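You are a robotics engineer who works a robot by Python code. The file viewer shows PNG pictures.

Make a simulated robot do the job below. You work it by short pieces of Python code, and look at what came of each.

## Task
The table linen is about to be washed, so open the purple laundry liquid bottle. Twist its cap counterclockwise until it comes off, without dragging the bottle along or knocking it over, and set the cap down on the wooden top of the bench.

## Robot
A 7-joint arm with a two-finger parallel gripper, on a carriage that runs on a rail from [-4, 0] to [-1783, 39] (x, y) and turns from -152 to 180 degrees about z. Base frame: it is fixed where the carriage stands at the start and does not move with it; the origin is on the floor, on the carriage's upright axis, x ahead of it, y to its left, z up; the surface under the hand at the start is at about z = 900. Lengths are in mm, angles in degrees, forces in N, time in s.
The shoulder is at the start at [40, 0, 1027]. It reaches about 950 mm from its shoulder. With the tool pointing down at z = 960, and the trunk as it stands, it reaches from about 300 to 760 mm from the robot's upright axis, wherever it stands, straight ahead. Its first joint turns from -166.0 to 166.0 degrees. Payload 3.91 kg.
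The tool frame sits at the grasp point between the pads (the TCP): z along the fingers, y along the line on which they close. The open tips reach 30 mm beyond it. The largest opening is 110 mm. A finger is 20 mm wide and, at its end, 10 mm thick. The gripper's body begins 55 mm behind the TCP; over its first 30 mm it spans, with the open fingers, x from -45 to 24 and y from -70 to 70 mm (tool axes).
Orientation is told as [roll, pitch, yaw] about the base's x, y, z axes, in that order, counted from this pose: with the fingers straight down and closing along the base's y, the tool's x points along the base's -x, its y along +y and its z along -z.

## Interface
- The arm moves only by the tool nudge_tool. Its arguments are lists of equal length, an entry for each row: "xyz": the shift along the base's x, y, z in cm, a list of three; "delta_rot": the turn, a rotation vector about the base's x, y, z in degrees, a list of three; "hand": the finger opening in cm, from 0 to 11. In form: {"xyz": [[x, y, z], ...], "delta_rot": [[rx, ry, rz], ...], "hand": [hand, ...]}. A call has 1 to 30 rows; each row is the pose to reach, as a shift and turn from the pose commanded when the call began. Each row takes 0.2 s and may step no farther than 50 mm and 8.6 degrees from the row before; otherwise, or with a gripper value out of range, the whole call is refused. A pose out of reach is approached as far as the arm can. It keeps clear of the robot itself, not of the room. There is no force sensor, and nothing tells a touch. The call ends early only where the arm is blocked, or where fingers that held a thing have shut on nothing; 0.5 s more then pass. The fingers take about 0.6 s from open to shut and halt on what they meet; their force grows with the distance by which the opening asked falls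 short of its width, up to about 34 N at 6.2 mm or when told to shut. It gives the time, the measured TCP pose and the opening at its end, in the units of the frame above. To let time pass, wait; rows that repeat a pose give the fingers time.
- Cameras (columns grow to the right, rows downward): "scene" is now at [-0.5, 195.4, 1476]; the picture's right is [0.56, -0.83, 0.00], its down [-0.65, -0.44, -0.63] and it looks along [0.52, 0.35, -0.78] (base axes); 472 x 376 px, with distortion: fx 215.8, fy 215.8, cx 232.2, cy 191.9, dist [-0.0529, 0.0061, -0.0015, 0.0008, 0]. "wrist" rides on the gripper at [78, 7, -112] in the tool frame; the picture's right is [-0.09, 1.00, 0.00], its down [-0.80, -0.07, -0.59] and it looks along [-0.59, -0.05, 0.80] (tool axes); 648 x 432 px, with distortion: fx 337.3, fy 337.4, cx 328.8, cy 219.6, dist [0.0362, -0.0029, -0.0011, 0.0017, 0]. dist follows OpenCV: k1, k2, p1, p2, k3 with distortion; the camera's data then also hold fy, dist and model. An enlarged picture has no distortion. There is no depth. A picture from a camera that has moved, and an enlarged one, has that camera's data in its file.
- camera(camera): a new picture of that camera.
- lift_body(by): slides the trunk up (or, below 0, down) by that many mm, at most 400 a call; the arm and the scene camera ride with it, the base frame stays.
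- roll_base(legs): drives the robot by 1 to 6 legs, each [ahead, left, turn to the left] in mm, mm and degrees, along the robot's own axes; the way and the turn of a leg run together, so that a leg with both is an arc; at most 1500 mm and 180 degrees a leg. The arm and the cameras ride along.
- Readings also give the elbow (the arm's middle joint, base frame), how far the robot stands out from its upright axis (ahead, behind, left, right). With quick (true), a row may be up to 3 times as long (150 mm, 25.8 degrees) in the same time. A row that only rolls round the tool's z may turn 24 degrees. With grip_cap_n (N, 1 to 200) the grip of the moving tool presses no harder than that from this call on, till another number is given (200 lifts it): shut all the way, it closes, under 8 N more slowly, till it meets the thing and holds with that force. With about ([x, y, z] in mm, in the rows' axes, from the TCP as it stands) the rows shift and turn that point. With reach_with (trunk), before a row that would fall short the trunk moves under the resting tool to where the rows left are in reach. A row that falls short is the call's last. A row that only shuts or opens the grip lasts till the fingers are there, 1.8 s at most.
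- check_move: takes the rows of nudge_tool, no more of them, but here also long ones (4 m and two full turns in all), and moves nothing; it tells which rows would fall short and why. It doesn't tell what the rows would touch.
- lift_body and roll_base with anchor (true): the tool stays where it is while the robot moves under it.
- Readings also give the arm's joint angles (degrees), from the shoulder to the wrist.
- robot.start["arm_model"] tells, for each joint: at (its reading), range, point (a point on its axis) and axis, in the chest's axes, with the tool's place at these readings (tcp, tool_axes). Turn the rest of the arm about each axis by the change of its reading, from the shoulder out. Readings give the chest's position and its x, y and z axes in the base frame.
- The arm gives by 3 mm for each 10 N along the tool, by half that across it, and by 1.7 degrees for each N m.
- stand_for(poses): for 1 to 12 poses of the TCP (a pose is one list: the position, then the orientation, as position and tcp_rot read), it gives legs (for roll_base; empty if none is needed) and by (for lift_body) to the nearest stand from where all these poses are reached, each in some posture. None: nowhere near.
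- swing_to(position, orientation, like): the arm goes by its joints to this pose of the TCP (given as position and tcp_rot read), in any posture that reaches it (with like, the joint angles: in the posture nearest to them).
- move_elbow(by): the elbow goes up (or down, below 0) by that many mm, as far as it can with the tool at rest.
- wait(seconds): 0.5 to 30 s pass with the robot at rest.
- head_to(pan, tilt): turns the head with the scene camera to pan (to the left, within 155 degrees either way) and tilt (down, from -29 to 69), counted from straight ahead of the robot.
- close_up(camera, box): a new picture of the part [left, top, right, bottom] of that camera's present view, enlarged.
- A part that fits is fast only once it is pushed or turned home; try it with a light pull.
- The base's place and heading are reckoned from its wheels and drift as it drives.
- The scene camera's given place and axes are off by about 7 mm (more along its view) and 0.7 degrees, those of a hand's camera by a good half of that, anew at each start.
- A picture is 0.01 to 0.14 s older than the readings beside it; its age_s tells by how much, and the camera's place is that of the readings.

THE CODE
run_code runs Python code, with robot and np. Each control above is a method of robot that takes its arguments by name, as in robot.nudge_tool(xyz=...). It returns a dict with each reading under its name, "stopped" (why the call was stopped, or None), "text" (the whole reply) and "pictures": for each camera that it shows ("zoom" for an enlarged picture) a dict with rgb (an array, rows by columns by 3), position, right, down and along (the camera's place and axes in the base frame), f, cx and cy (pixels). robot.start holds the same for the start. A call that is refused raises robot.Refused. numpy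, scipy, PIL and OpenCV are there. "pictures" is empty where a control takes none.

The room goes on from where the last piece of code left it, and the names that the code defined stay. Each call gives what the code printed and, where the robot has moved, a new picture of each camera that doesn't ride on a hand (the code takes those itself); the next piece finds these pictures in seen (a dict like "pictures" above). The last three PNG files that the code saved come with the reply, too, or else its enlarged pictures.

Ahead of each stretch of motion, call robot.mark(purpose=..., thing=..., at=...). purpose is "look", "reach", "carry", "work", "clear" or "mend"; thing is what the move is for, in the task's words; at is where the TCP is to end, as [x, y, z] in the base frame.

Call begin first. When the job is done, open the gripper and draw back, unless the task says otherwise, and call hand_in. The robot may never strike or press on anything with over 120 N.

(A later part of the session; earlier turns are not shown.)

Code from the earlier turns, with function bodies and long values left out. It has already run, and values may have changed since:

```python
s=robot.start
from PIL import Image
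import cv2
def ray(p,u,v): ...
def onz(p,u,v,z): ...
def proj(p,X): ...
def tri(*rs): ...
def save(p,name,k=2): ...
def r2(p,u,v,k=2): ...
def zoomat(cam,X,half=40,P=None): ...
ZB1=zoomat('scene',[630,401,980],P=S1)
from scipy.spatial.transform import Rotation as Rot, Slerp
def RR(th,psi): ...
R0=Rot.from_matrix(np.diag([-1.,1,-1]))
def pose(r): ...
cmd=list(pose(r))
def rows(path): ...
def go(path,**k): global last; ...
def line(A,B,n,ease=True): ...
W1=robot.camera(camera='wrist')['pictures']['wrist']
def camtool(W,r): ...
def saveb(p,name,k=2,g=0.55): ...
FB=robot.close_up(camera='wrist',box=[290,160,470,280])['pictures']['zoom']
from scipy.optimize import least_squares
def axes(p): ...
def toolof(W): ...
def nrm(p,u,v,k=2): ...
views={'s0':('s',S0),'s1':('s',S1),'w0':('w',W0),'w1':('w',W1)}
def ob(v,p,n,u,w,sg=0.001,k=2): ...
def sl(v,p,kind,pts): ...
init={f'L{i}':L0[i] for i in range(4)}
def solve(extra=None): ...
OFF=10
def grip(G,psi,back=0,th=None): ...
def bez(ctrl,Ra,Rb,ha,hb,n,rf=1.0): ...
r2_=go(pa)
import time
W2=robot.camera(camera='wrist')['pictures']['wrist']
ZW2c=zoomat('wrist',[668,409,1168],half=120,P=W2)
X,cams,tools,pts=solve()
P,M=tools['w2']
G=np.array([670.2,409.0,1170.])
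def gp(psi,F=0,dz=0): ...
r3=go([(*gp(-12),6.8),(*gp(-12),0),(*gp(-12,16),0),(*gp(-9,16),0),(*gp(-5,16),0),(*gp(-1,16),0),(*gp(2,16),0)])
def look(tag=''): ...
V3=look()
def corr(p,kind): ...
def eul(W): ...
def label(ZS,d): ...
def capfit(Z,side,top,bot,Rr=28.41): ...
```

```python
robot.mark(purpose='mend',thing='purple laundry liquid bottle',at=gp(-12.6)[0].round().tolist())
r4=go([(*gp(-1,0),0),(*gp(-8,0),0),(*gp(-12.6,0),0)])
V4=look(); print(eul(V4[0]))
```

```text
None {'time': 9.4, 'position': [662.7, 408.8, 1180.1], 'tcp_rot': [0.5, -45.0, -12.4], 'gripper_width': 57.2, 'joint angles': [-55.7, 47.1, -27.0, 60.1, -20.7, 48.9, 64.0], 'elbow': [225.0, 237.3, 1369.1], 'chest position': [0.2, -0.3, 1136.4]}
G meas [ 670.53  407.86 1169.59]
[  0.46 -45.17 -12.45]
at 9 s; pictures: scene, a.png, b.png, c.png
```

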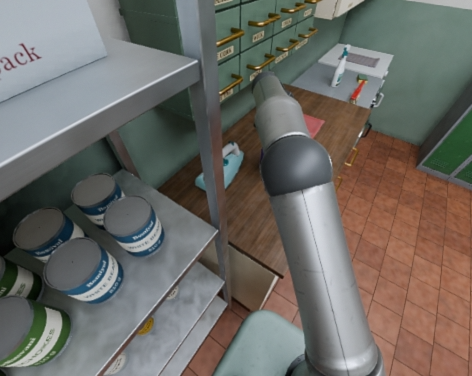

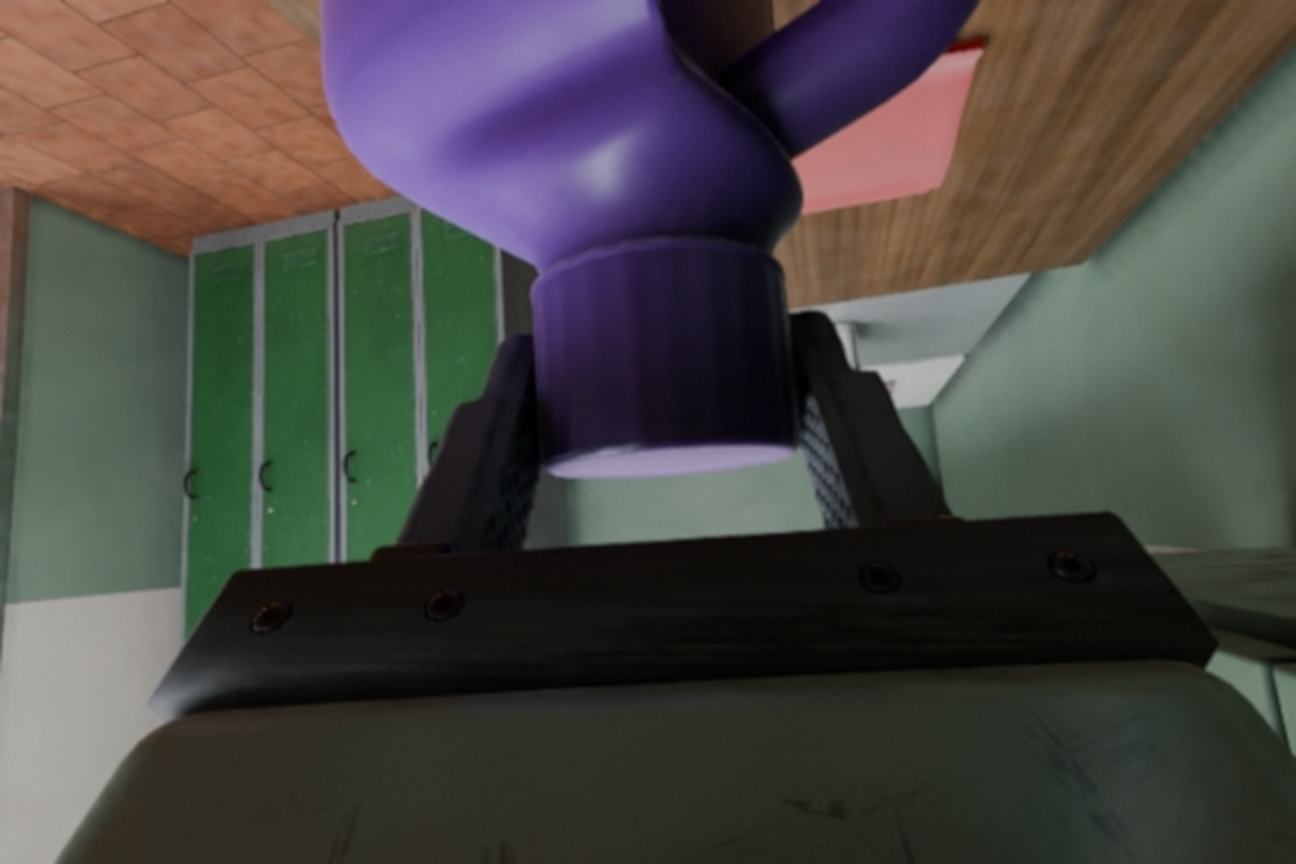

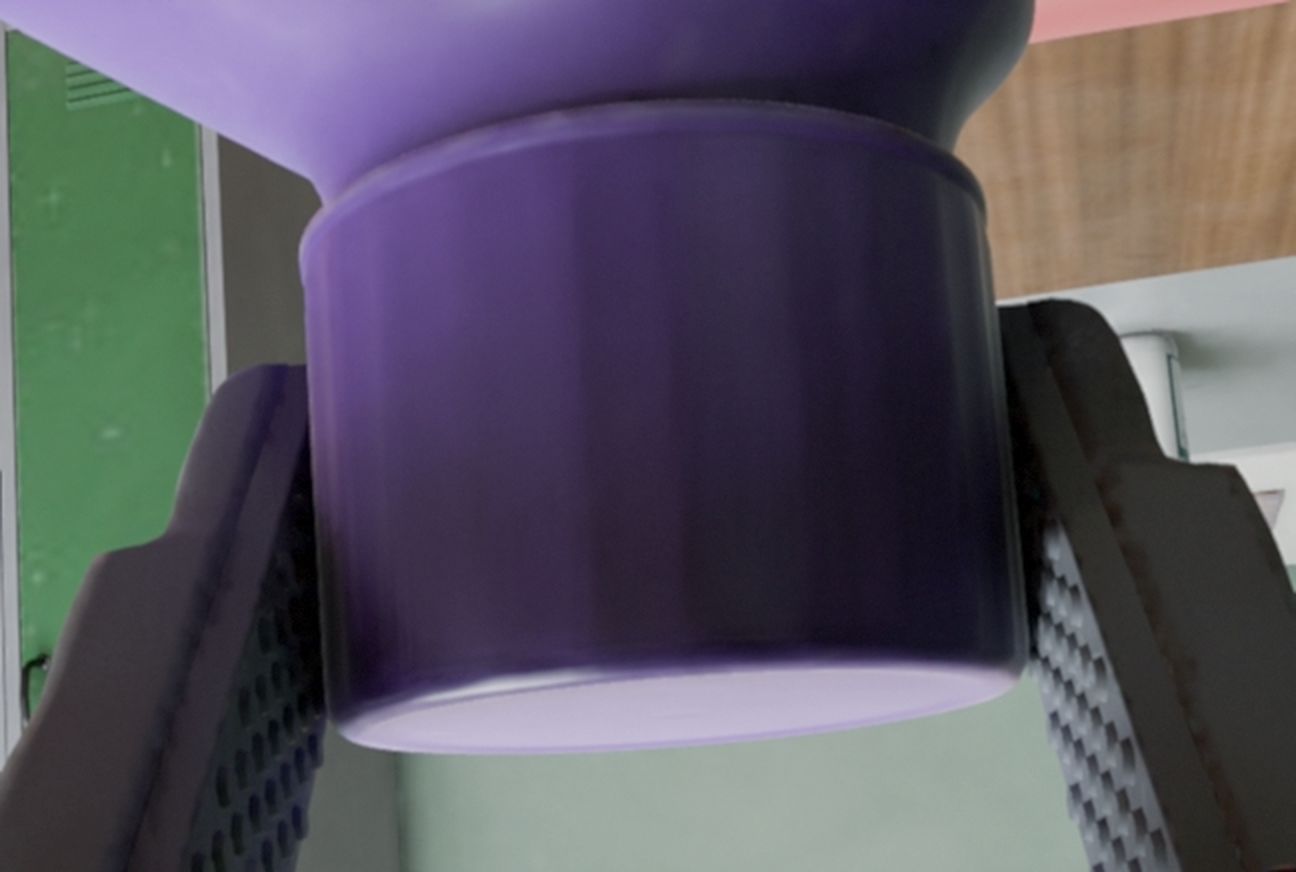

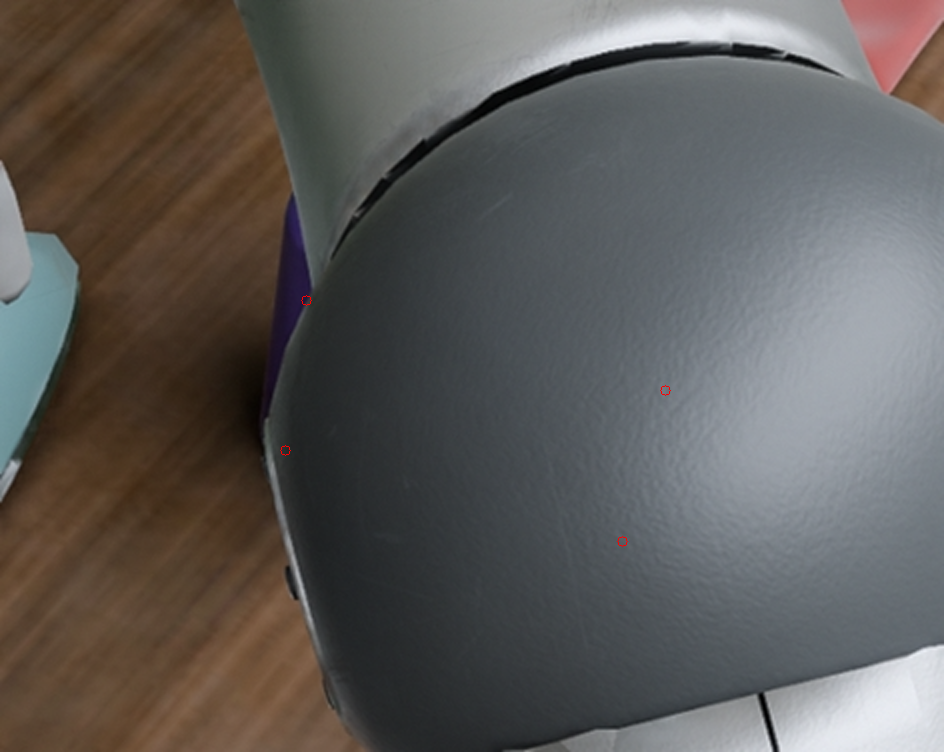

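```python
G=np.array([670.0,409.4,1170.])
robot.mark(purpose='work',thing='cap of the purple laundry liquid bottle',at=gp(-2,42)[0].round().tolist())
r5=go([(*gp(-12.4,22),0),(*gp(-12.2,42),0),(*gp(-10,42),0),(*gp(-6,42),0),(*gp(-2,42),0)])
V5=look(); print(eul(V5[0]))
```

```text
None {'time': 10.8, 'position': [665.7, 410.3, 1178.6], 'tcp_rot': [0.4, -45.2, -3.2], 'gripper_width': 57.2, 'joint angles': [-53.5, 43.6, -23.5, 65.7, -21.1, 40.5, 56.2], 'elbow': [222.3, 222.2, 1387.8], 'chest position': [-0.6, -0.7, 1136.4]}
G meas [ 673.85  408.84 1171.47]
[  0.48 -45.21  -3.12]
at 11 s; pictures: scene, a.png, b.png, c.png
```

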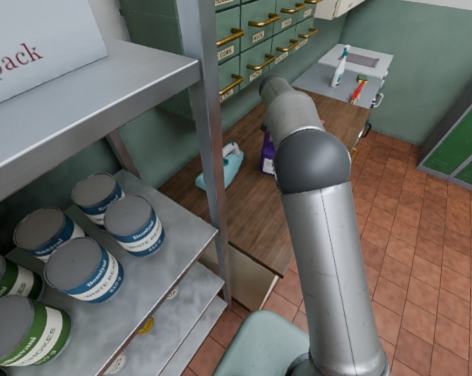

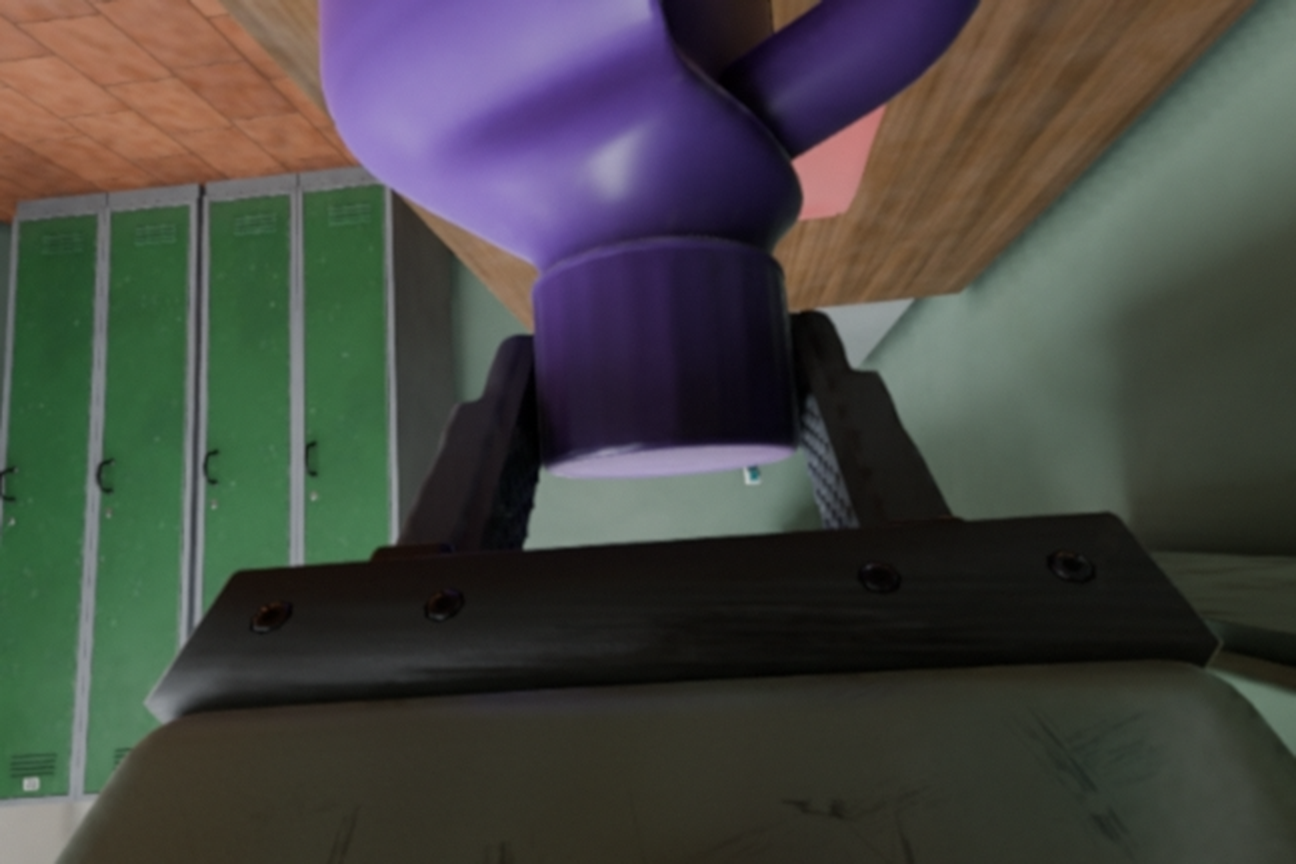

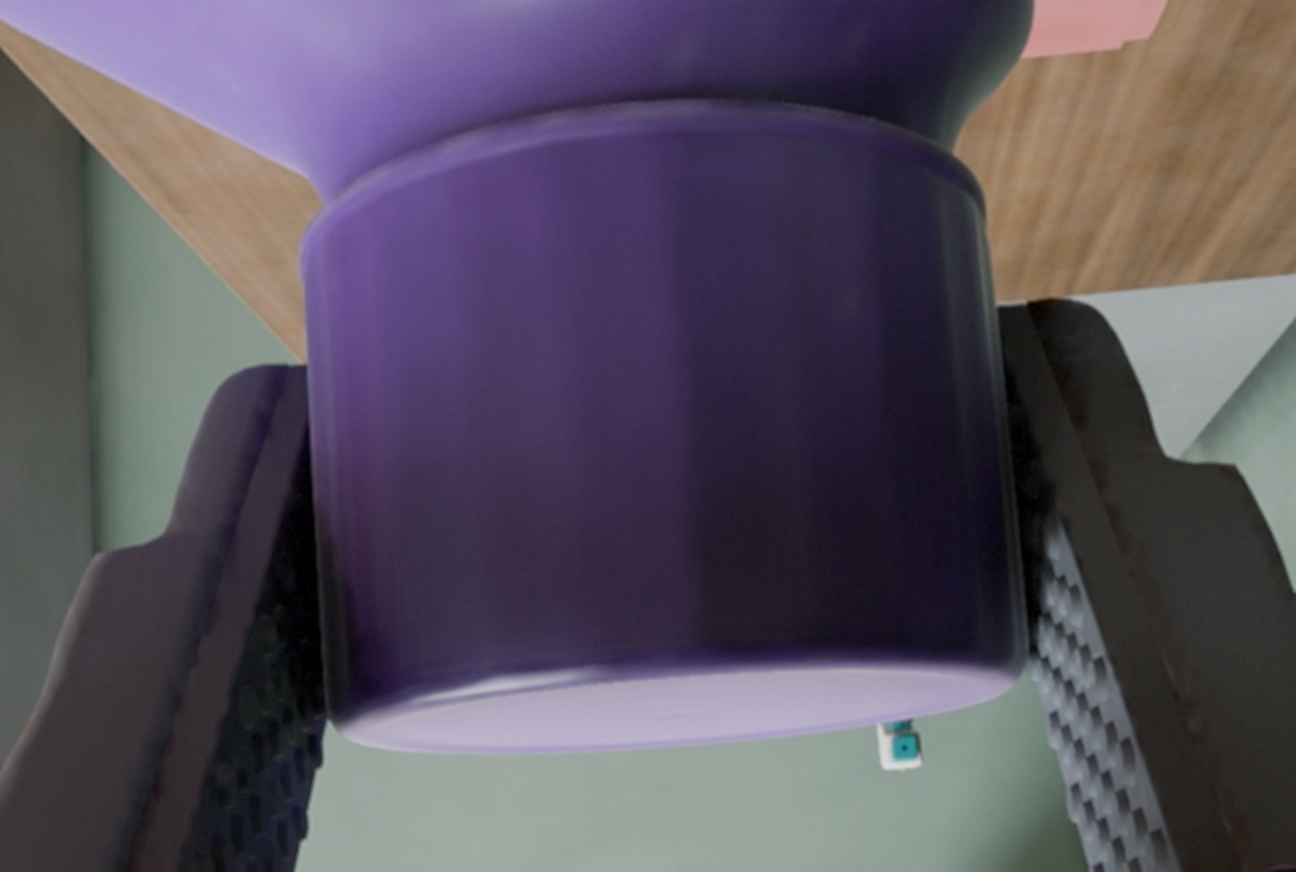

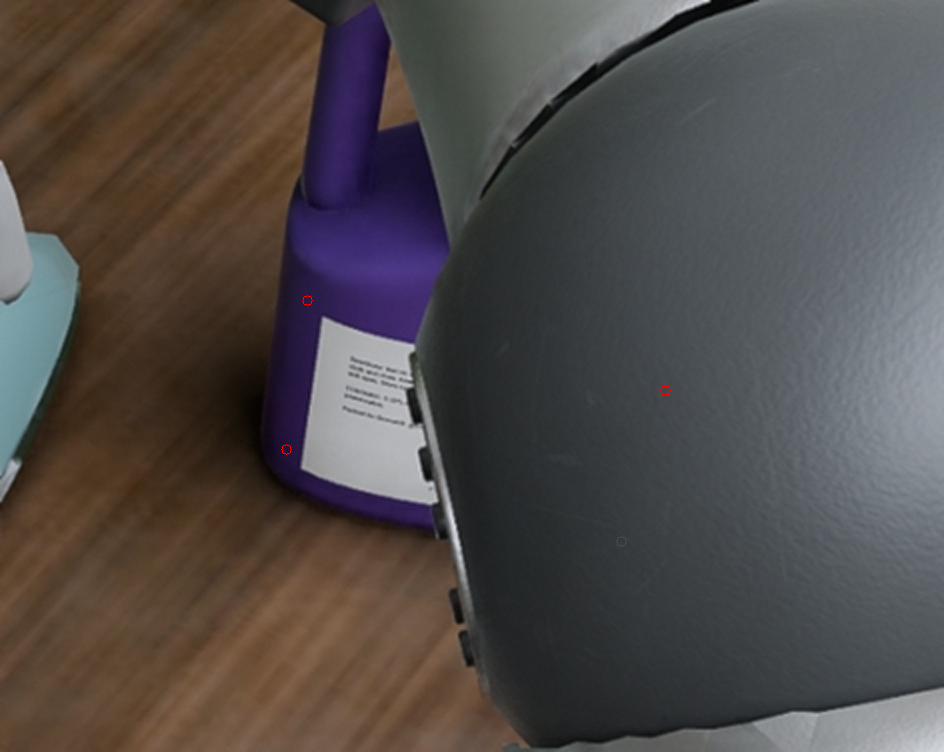

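```python
def shift(ZS,d,ang):
    a=np.radians(ang); Rz=np.array([[np.cos(a),-np.sin(a)],[np.sin(a),np.cos(a)]])
    ref={0:(295,301),1:(655,391),2:(611,543),3:(274,451)}
    for i,c in d.items():
        z=pts[f'L{i}'][2]
        o,dd=r2(corr(ZB1,'s'),*ref[i]); Q0=o+dd*(z-o[2])/dd[2]
        o,dd=r2(corr(ZS,'s'),*c); Q=o+dd*(z-o[2])/dd[2]
        print(i,'axis shift',Q[:2]-(X[19:21]+Rz@(Q0[:2]-X[19:21])),ZS['position'])
shift(V3[2],{0:(327,329),3:(305,481)},13.05)
shift(V5[2],{0:(322,317),3:(301,468)},9.0)
am=s['arm_model']
def fk(q,chest=(0,0,1136.6),jac=False):
    Rm=np.eye(3); t=np.zeros(3); J=[]
    for a,p_,q0,qi in zip(am['axis'],am['point'],am['at'],q):
        a=np.array(a);p_=np.array(p_); J.append((Rm@a,Rm@p_+t))
        Ri=Rot.from_rotvec(a/np.linalg.norm(a)*np.radians(qi-q0)).as_matrix(); t=Rm@(p_-Ri@p_)+t; Rm=Rm@Ri
    P=Rm@am['tcp']+t
    if jac: return np.array([np.r_[np.cross(a,P-p_)/1000,a] for a,p_ in J]).T
    return P+chest,(Rot.from_matrix(Rm@np.array(am['tool_axes']).T)*R0.inv()).as_euler('xyz',degrees=True)
for rr,c in((r2_,grip([668.5,409.8,1170],-12)),(r3,None),(r4,None),(r5,cmd)):
    P,e=fk(rr['joint angles']); print(P,e,rr['position'],rr['tcp_rot'],'G',P+Rot.from_euler('xyz',e,degrees=True).apply([0,0,-OFF]))
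print(cmd[0])
d=np.abs(V5[0]['rgb'].astype(int)-V4[0]['rgb']).clip(0,60)*4; Image.fromarray(d.astype(np.uint8)).resize((1296,864)).save('a.png')
```

```text
0 axis shift [ 1.63 -0.1 ] [  -1.   194.7 1586.3]
3 axis shift [ 0.51 -1.11] [  -1.   194.7 1586.3]
0 axis shift [2.88 0.03] [  -1.7  194.6 1586.3]
3 axis shift [ 2.34 -0.85] [  -1.7  194.6 1586.3]
[ 662.37  412.49 1178.54] [  0.07 -45.04 -12.12] [662.1, 412.7, 1179.7] [0.2, -45.0, -12.3] G [ 669.29  411.02 1171.47]
[ 664.62  409.2  1179.05] [  0.34 -45.14   0.91] [663.4, 408.2, 1178.4] [0.4, -45.1, 0.9] G [ 671.7   409.37 1172.  ]
[ 663.84  409.41 1178.96] [  0.41 -45.11 -12.57] [662.7, 408.8, 1180.1] [0.5, -45.0, -12.4] G [ 670.77  407.93 1171.91]
[ 666.66  408.71 1177.88] [  0.24 -45.16  -3.14] [665.7, 410.3, 1178.6] [0.4, -45.2, -3.2] G [ 673.74  408.36 1170.83]
[ 666.08  409.54 1167.62]
at 11 s; pictures: a.png
```

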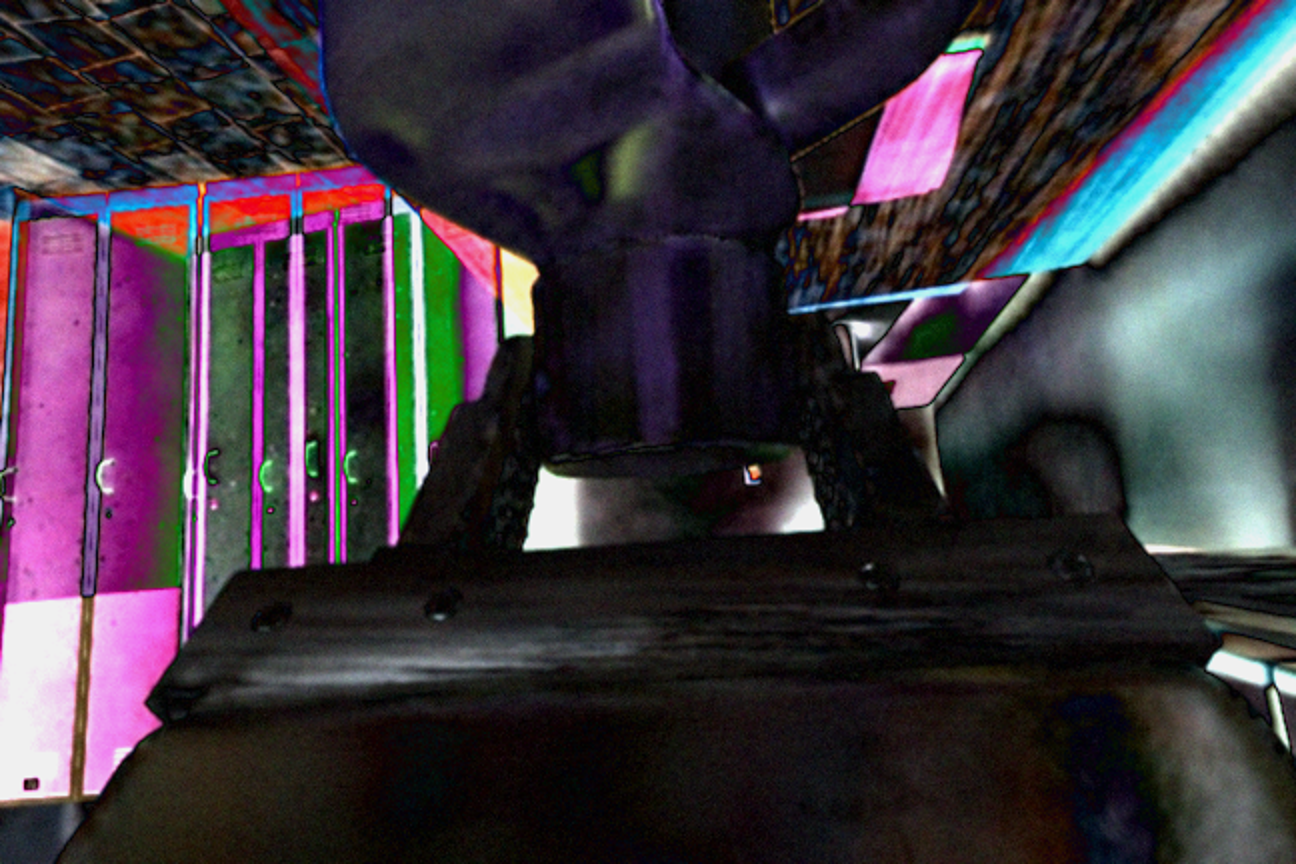

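```python
G=np.array([672.6,409.6,1170.])
def gp(psi,dz=0): return grip(G+[0,0,dz],psi)
robot.mark(purpose='work',thing='cap of the purple laundry liquid bottle',at=gp(3.5,-16)[0].round().tolist())
r6=go([(*gp(-2,-11.5),0),(*gp(-2,-13.3),0),(*gp(-2,-14.8),0),(*gp(-2,-16),0),(*gp(-1.2,-16.2),0),(*gp(1,-16.2),0),(*gp(3.5,-16.2),0)])
V6=look(); print(eul(V6[0]), fk(r6['joint angles']),cmd[0])
```

```text
None {'time': 12.5, 'position': [663.1, 408.8, 1179.0], 'tcp_rot': [0.5, -45.9, 2.0], 'gripper_width': 57.2, 'joint angles': [-52.2, 41.7, -21.4, 69.0, -21.4, 35.4, 52.0], 'elbow': [222.0, 210.0, 1399.0], 'chest position': [-0.7, -1.1, 1137.2]}
G meas [ 672.31  410.01 1170.63]
[  0.56 -45.96   2.07] (array([ 666.04,  410.37, 1176.76]), array([  0.45, -45.76,   2.06])) [ 665.54  409.17 1160.87]
at 12 s; pictures: scene, a.png, b.png, c.png
```

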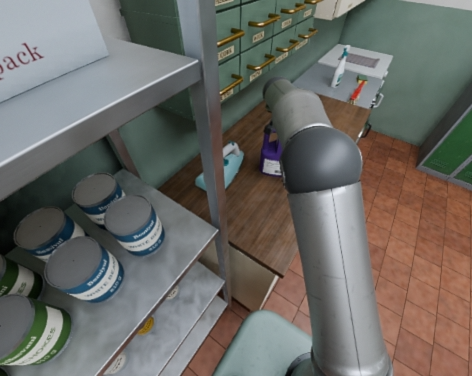

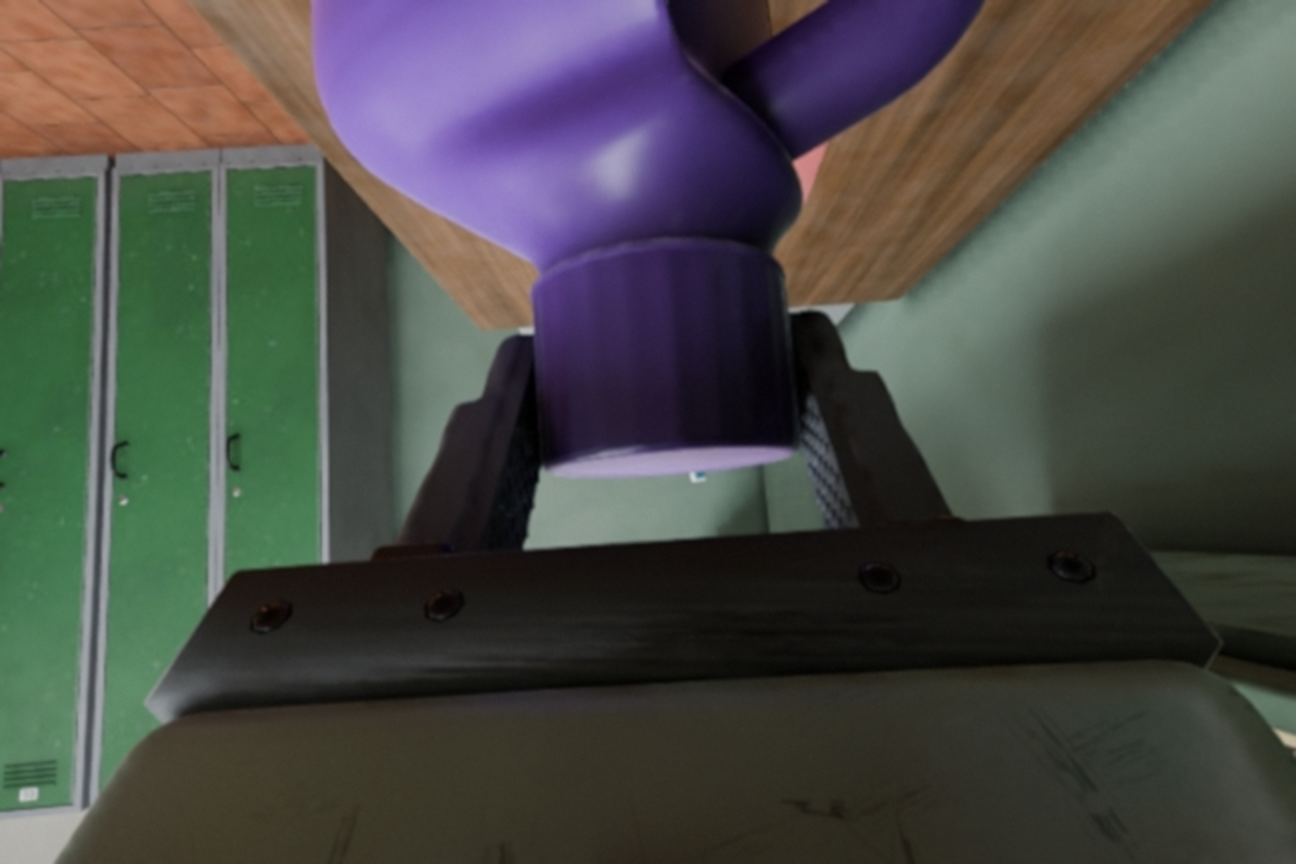

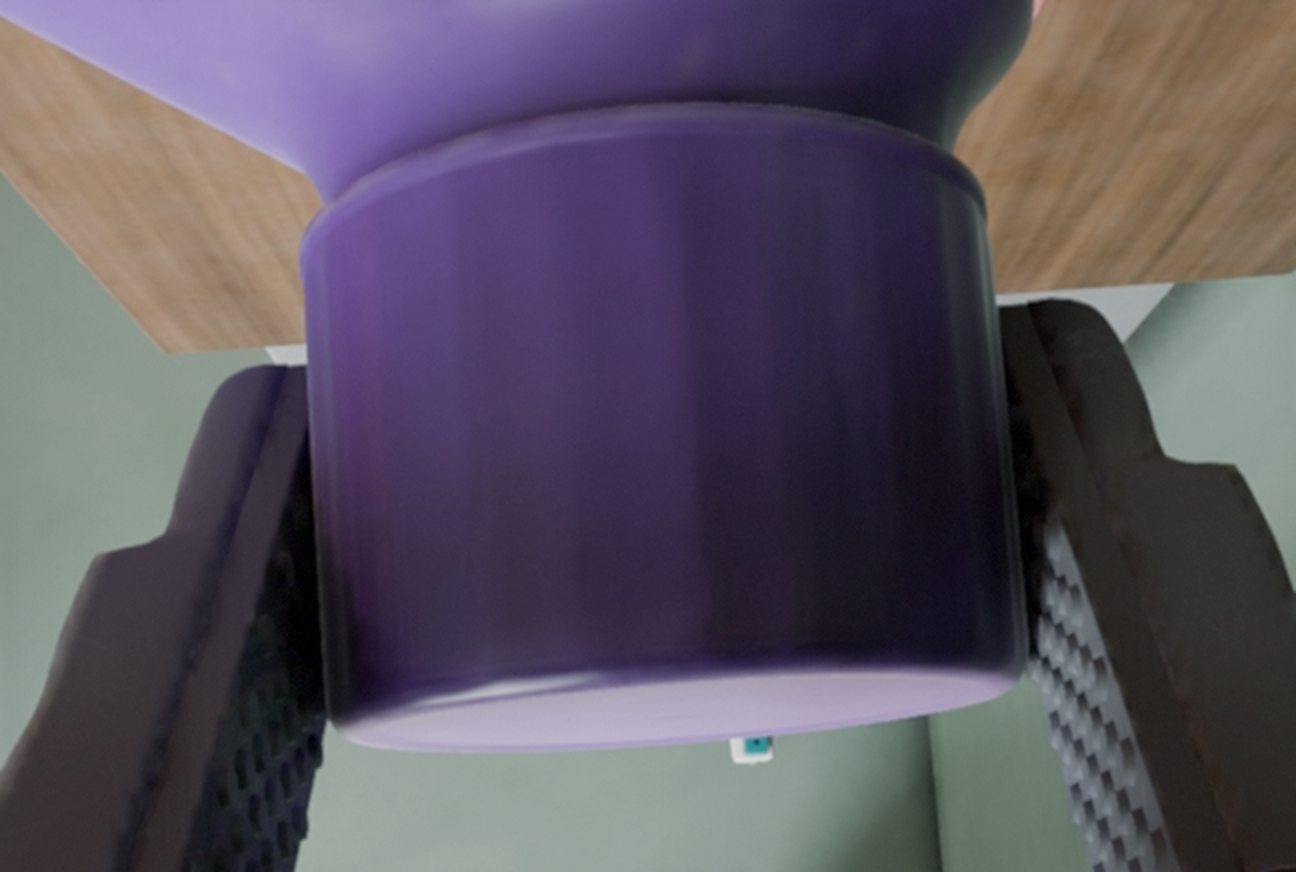

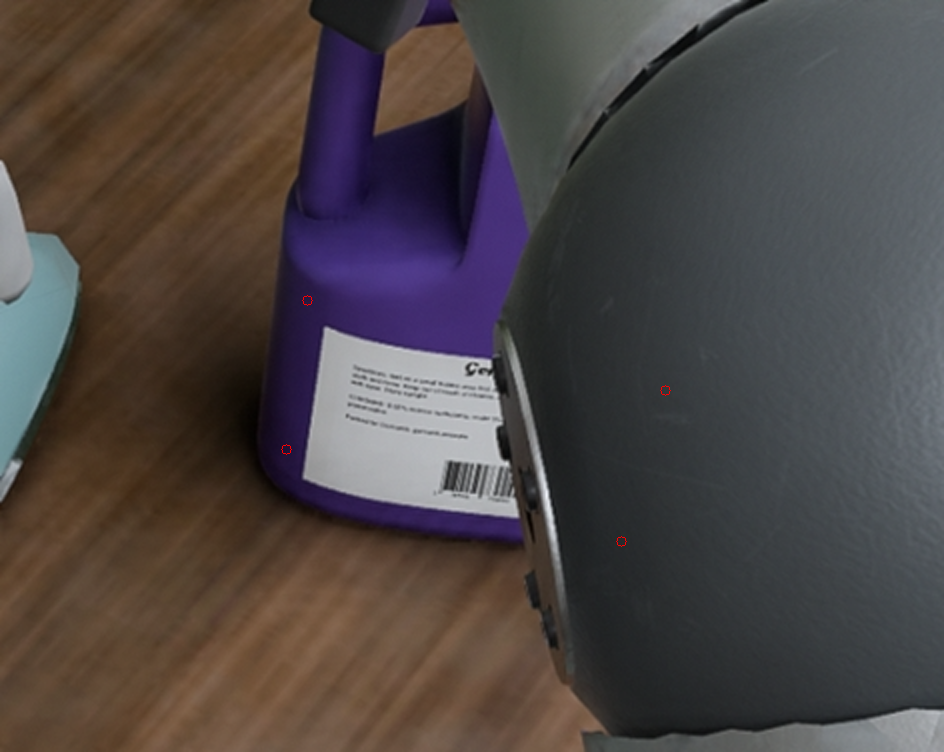

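```python
# textured label model -> bottle pose from scene zooms
def bottlepose(ZS,guess,vis=None):
    ref=corr(ZB1,'s'); cur=corr(ZS,'s'); C=X[19:21]
    e=(pts['L0']-pts['L1'])[:2]; hw=np.linalg.norm(e)/2; e/=2*hw; n=np.array([-e[1],e[0]]); dn=(pts['L0'][:2]-C)@n
    a_=77; pw=4; b_=dn/(1-(hw/a_)**pw)**(1/pw)
    us,zs=np.meshgrid(np.linspace(*(vis or(2,hw+4)),130),np.linspace(916,1000,150)); us=us.ravel(); zs=zs.ravel()
    xy=np.outer(us,e)+np.outer(b_*(1-np.abs(us/a_)**pw)**(1/pw),n)
    from scipy.ndimage import map_coordinates,gaussian_filter
    def samp(p,x,sg):
        a=np.radians(x[2]); Rz=np.array([[np.cos(a),-np.sin(a)],[np.sin(a),np.cos(a)]])
        q=proj(p,np.c_[xy@Rz.T+C+x[:2],zs]); v=map_coordinates(gaussian_filter(p['rgb'][...,1].astype(float),sg),[q[:,1],q[:,0]],order=1); return (v-v.mean())/v.std()
    x=np.array(guess,float)
    for sg in(3,.8):
        t=samp(ref,np.zeros(3),sg); f=least_squares(lambda y:samp(cur,y-10,sg)-t,x+10,diff_step=1e-3); x=f.x-10
    return x,round(f.cost/len(t),4)
for V,g in((V3,13),(V5,9),(V6,13)): print(bottlepose(V[2],[2,0,g]),eul(V[0])[2]+12.12)
out=[]
for V in(V3,V5,V6):
    c=V[1]['rgb'][330:380,200:500].astype(float).mean(2); c=c-cv2.GaussianBlur(c,(0,0),sigmaX=12,sigmaY=.3)
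    out.append(cv2.resize(np.clip(128+c*22,0,255).astype(np.uint8),None,fx=4,fy=5,interpolation=cv2.INTER_CUBIC))
Image.fromarray(np.vstack(out)).save('a.png')
```

```text
(array([ 1.53, -0.53, 12.78]), np.float64(0.0527)) 13.048414600165774
(array([-25.77, -21.64, -29.84]), np.float64(0.4176)) 8.996980805659447
(array([ 1.37,  0.38, 12.47]), np.float64(0.0178)) 14.190534442665655
at 12 s; pictures: a.png
```

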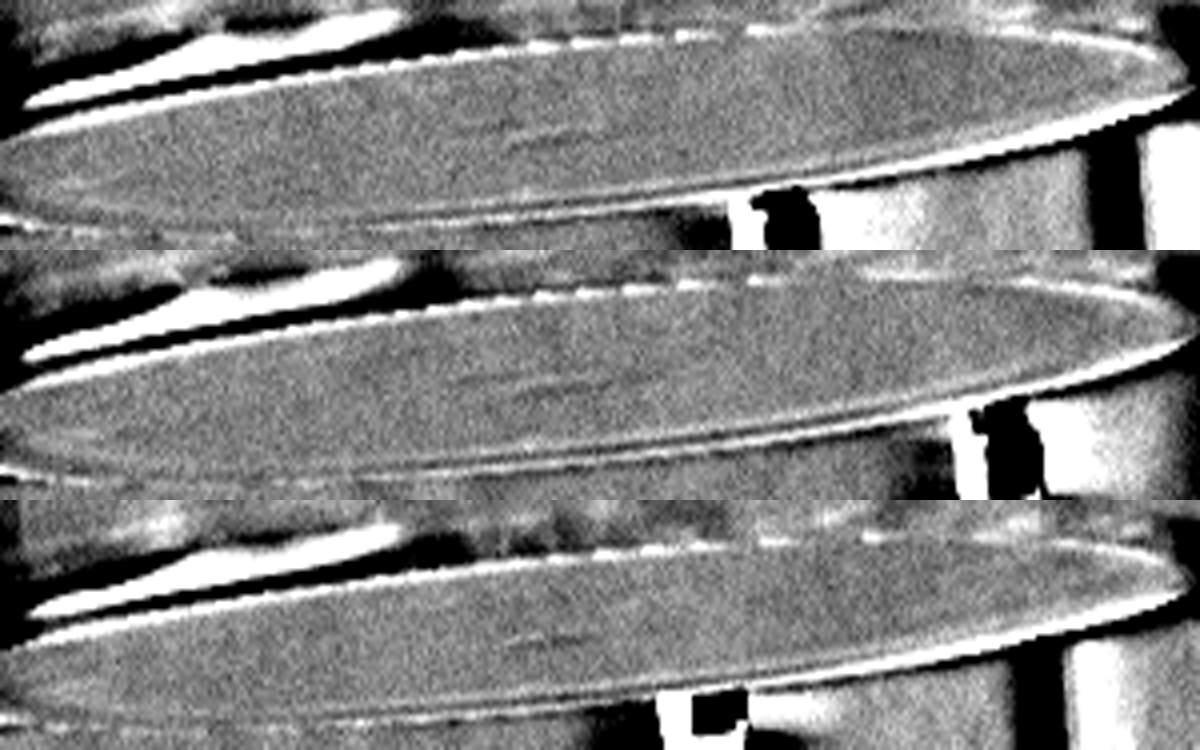

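```python
G=np.array([673.0,409.6,1170.])
robot.mark(purpose='work',thing='cap of the purple laundry liquid bottle',at=gp(10,-19)[0].round().tolist())
r7=go([(*gp(3.5,-17.8),0),(*gp(3.5,-19),0),(*gp(4.2,-19),0),(*gp(10,-19),0)])
V7=look(); print(eul(V7[0]), fk(r7['joint angles']),cmd[0]); print(bottlepose(V7[2],[2,0,14]))
```

```text
None {'time': 13.6, 'position': [663.5, 409.6, 1179.6], 'tcp_rot': [0.6, -45.8, 8.5], 'gripper_width': 57.2, 'joint angles': [-49.0, 39.4, -17.2, 72.2, -20.9, 30.6, 45.1], 'elbow': [225.0, 195.3, 1408.9], 'chest position': [-1.0, -1.0, 1137.2]}
G meas [ 671.19  408.57 1170.49]
[  0.52 -45.94   8.56] (array([ 665.08,  409.49, 1176.3 ]), array([  0.44, -45.76,   8.59])) [ 666.04  408.37 1158.07]
(array([ 0.62,  0.21, 14.69]), np.float64(0.0029))
at 14 s; pictures: scene, a.png, b.png, c.png
```

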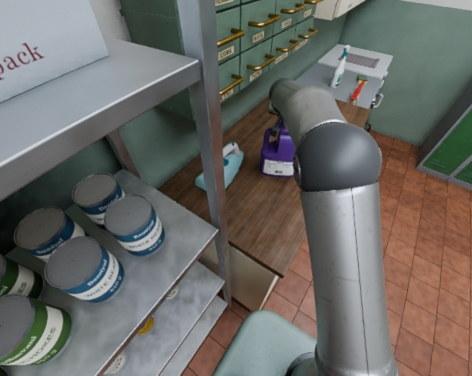

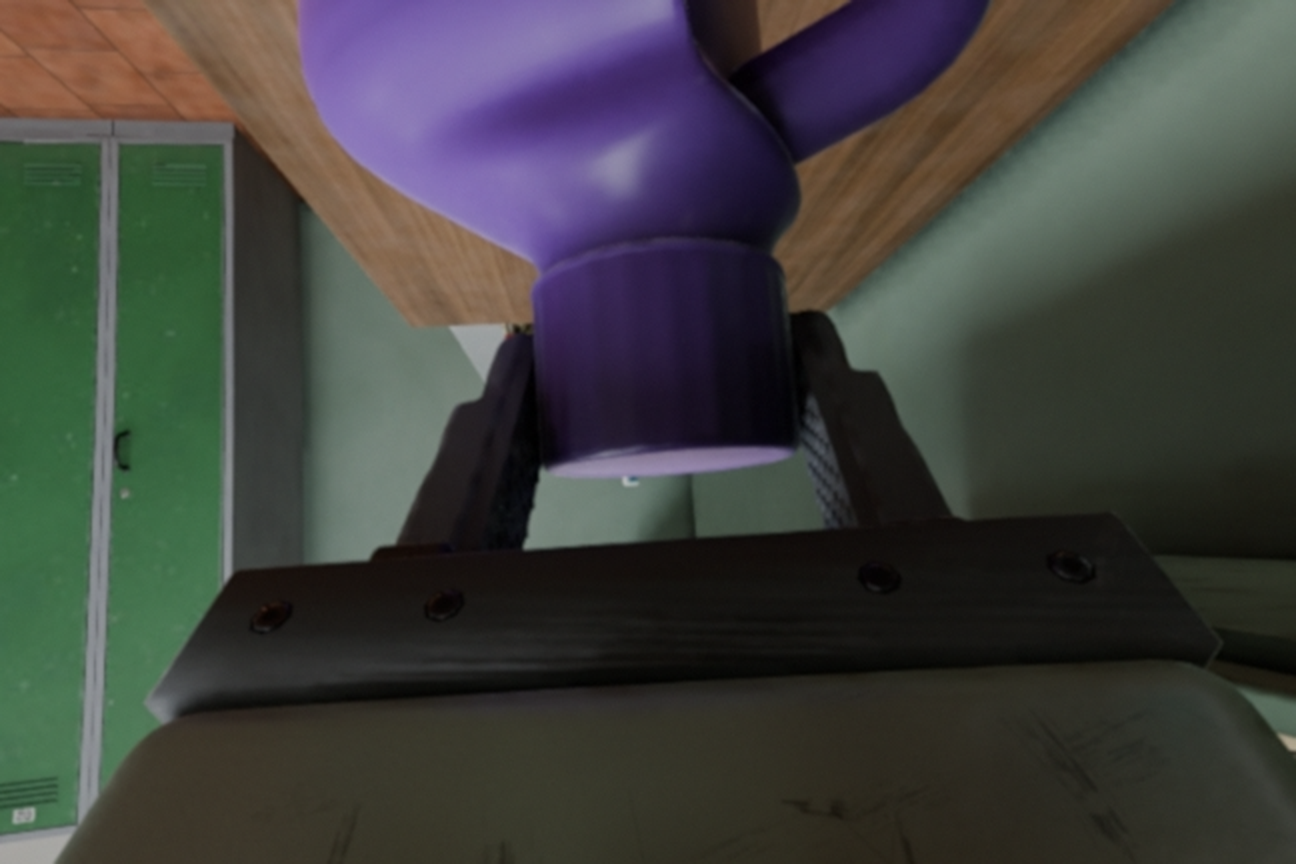

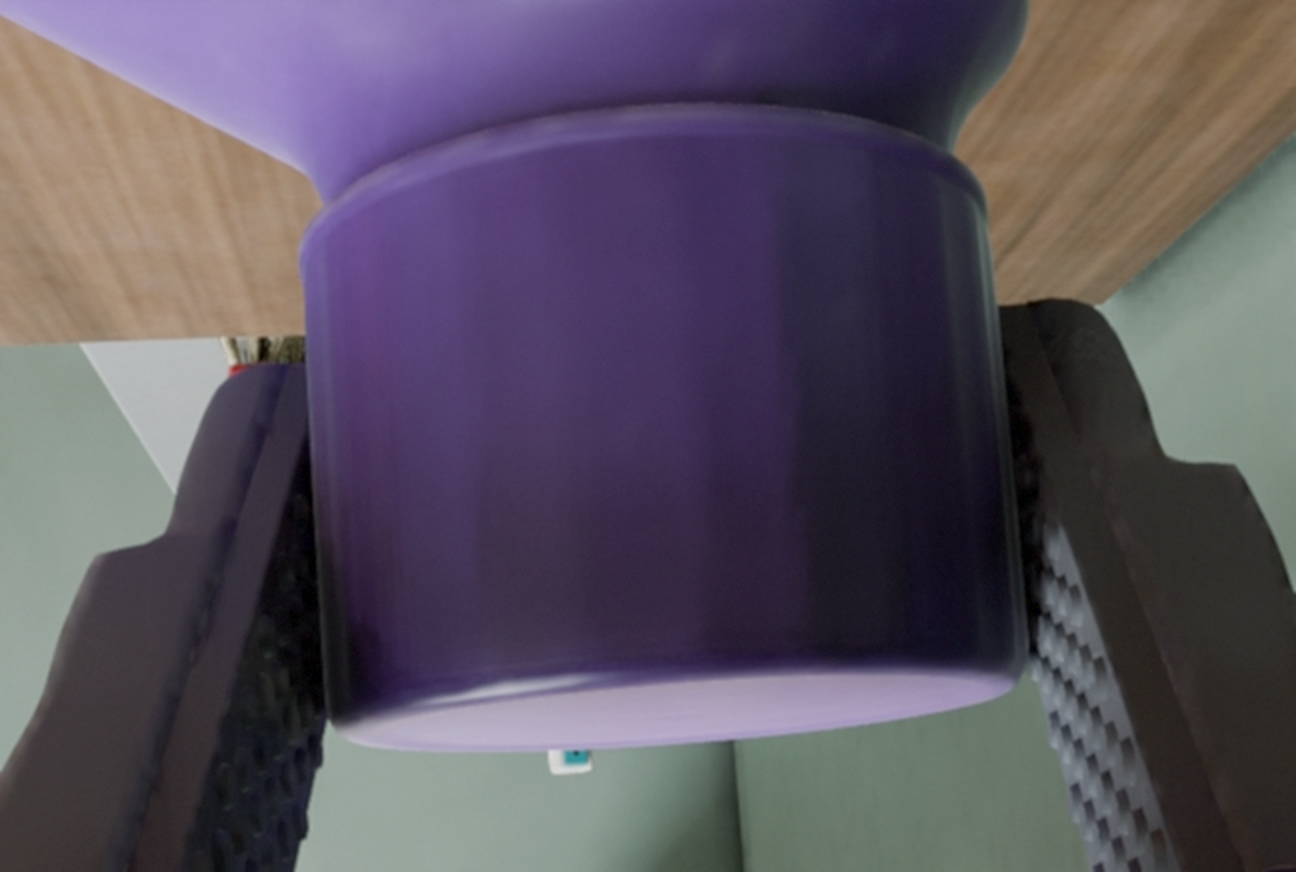

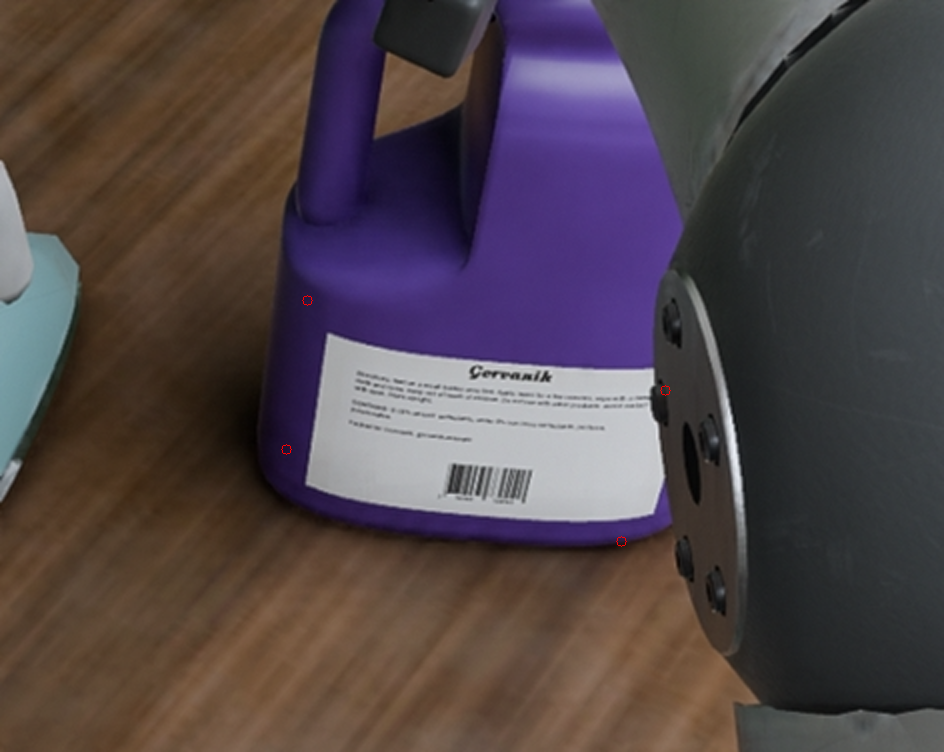

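```python
G=np.array([670.4,409.6,1170.])
def gp(psi,p=0,dz=0):
    a=np.radians(psi); return grip(G+[.165*p*np.cos(a),.165*p*np.sin(a),dz-p],psi)
robot.mark(purpose='mend',thing='purple laundry liquid bottle',at=gp(-7.5)[0].round().tolist())
go([(*gp(9,9),0),(*gp(7,0),0),(*gp(0,0),0),(*gp(-7.5,0),0)])
robot.mark(purpose='work',thing='cap of the purple laundry liquid bottle',at=gp(9,19.5)[0].round().tolist())
r8=go([(*gp(-7.4,p),0) for p in(5,10,14,17,19)]+[(*gp(a,19.5),0) for a in(-6.5,-3.5,0.5,4.5,9)])
V8=look(); print(eul(V8[0]), fk(r8['joint angles']),cmd[0]); print(bottlepose(V8[2],[1,0,2]),bottlepose(V8[2],[1,0,8]))
```

```text
None {'time': 14.8, 'position': [664.9, 410.2, 1179.4], 'tcp_rot': [0.2, -45.4, -7.2], 'gripper_width': 57.2, 'joint angles': [-54.9, 45.2, -25.3, 63.3, -21.3, 44.3, 60.2], 'elbow': [219.4, 229.5, 1380.8], 'chest position': [-0.3, 0.1, 1137.6]}
None {'time': 17.2, 'position': [664.2, 406.8, 1179.1], 'tcp_rot': [0.4, -46.1, 7.8], 'gripper_width': 57.2, 'joint angles': [-49.4, 39.6, -17.8, 72.0, -21.3, 30.9, 46.2], 'elbow': [225.6, 197.8, 1406.0], 'chest position': [-1.1, -1.3, 1136.5]}
G meas [ 670.89  407.61 1170.49]
[  0.41 -46.14   7.85] (array([ 665.96,  408.54, 1176.65]), array([  0.39, -45.97,   7.82])) [ 666.59  409.   1157.57]
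(array([ 1.58, -1.77,  6.  ]), np.float64(0.0014)) (array([ 1.58, -1.77,  6.  ]), np.float64(0.0014))
at 17 s; pictures: scene, a.png, b.png, c.png
```

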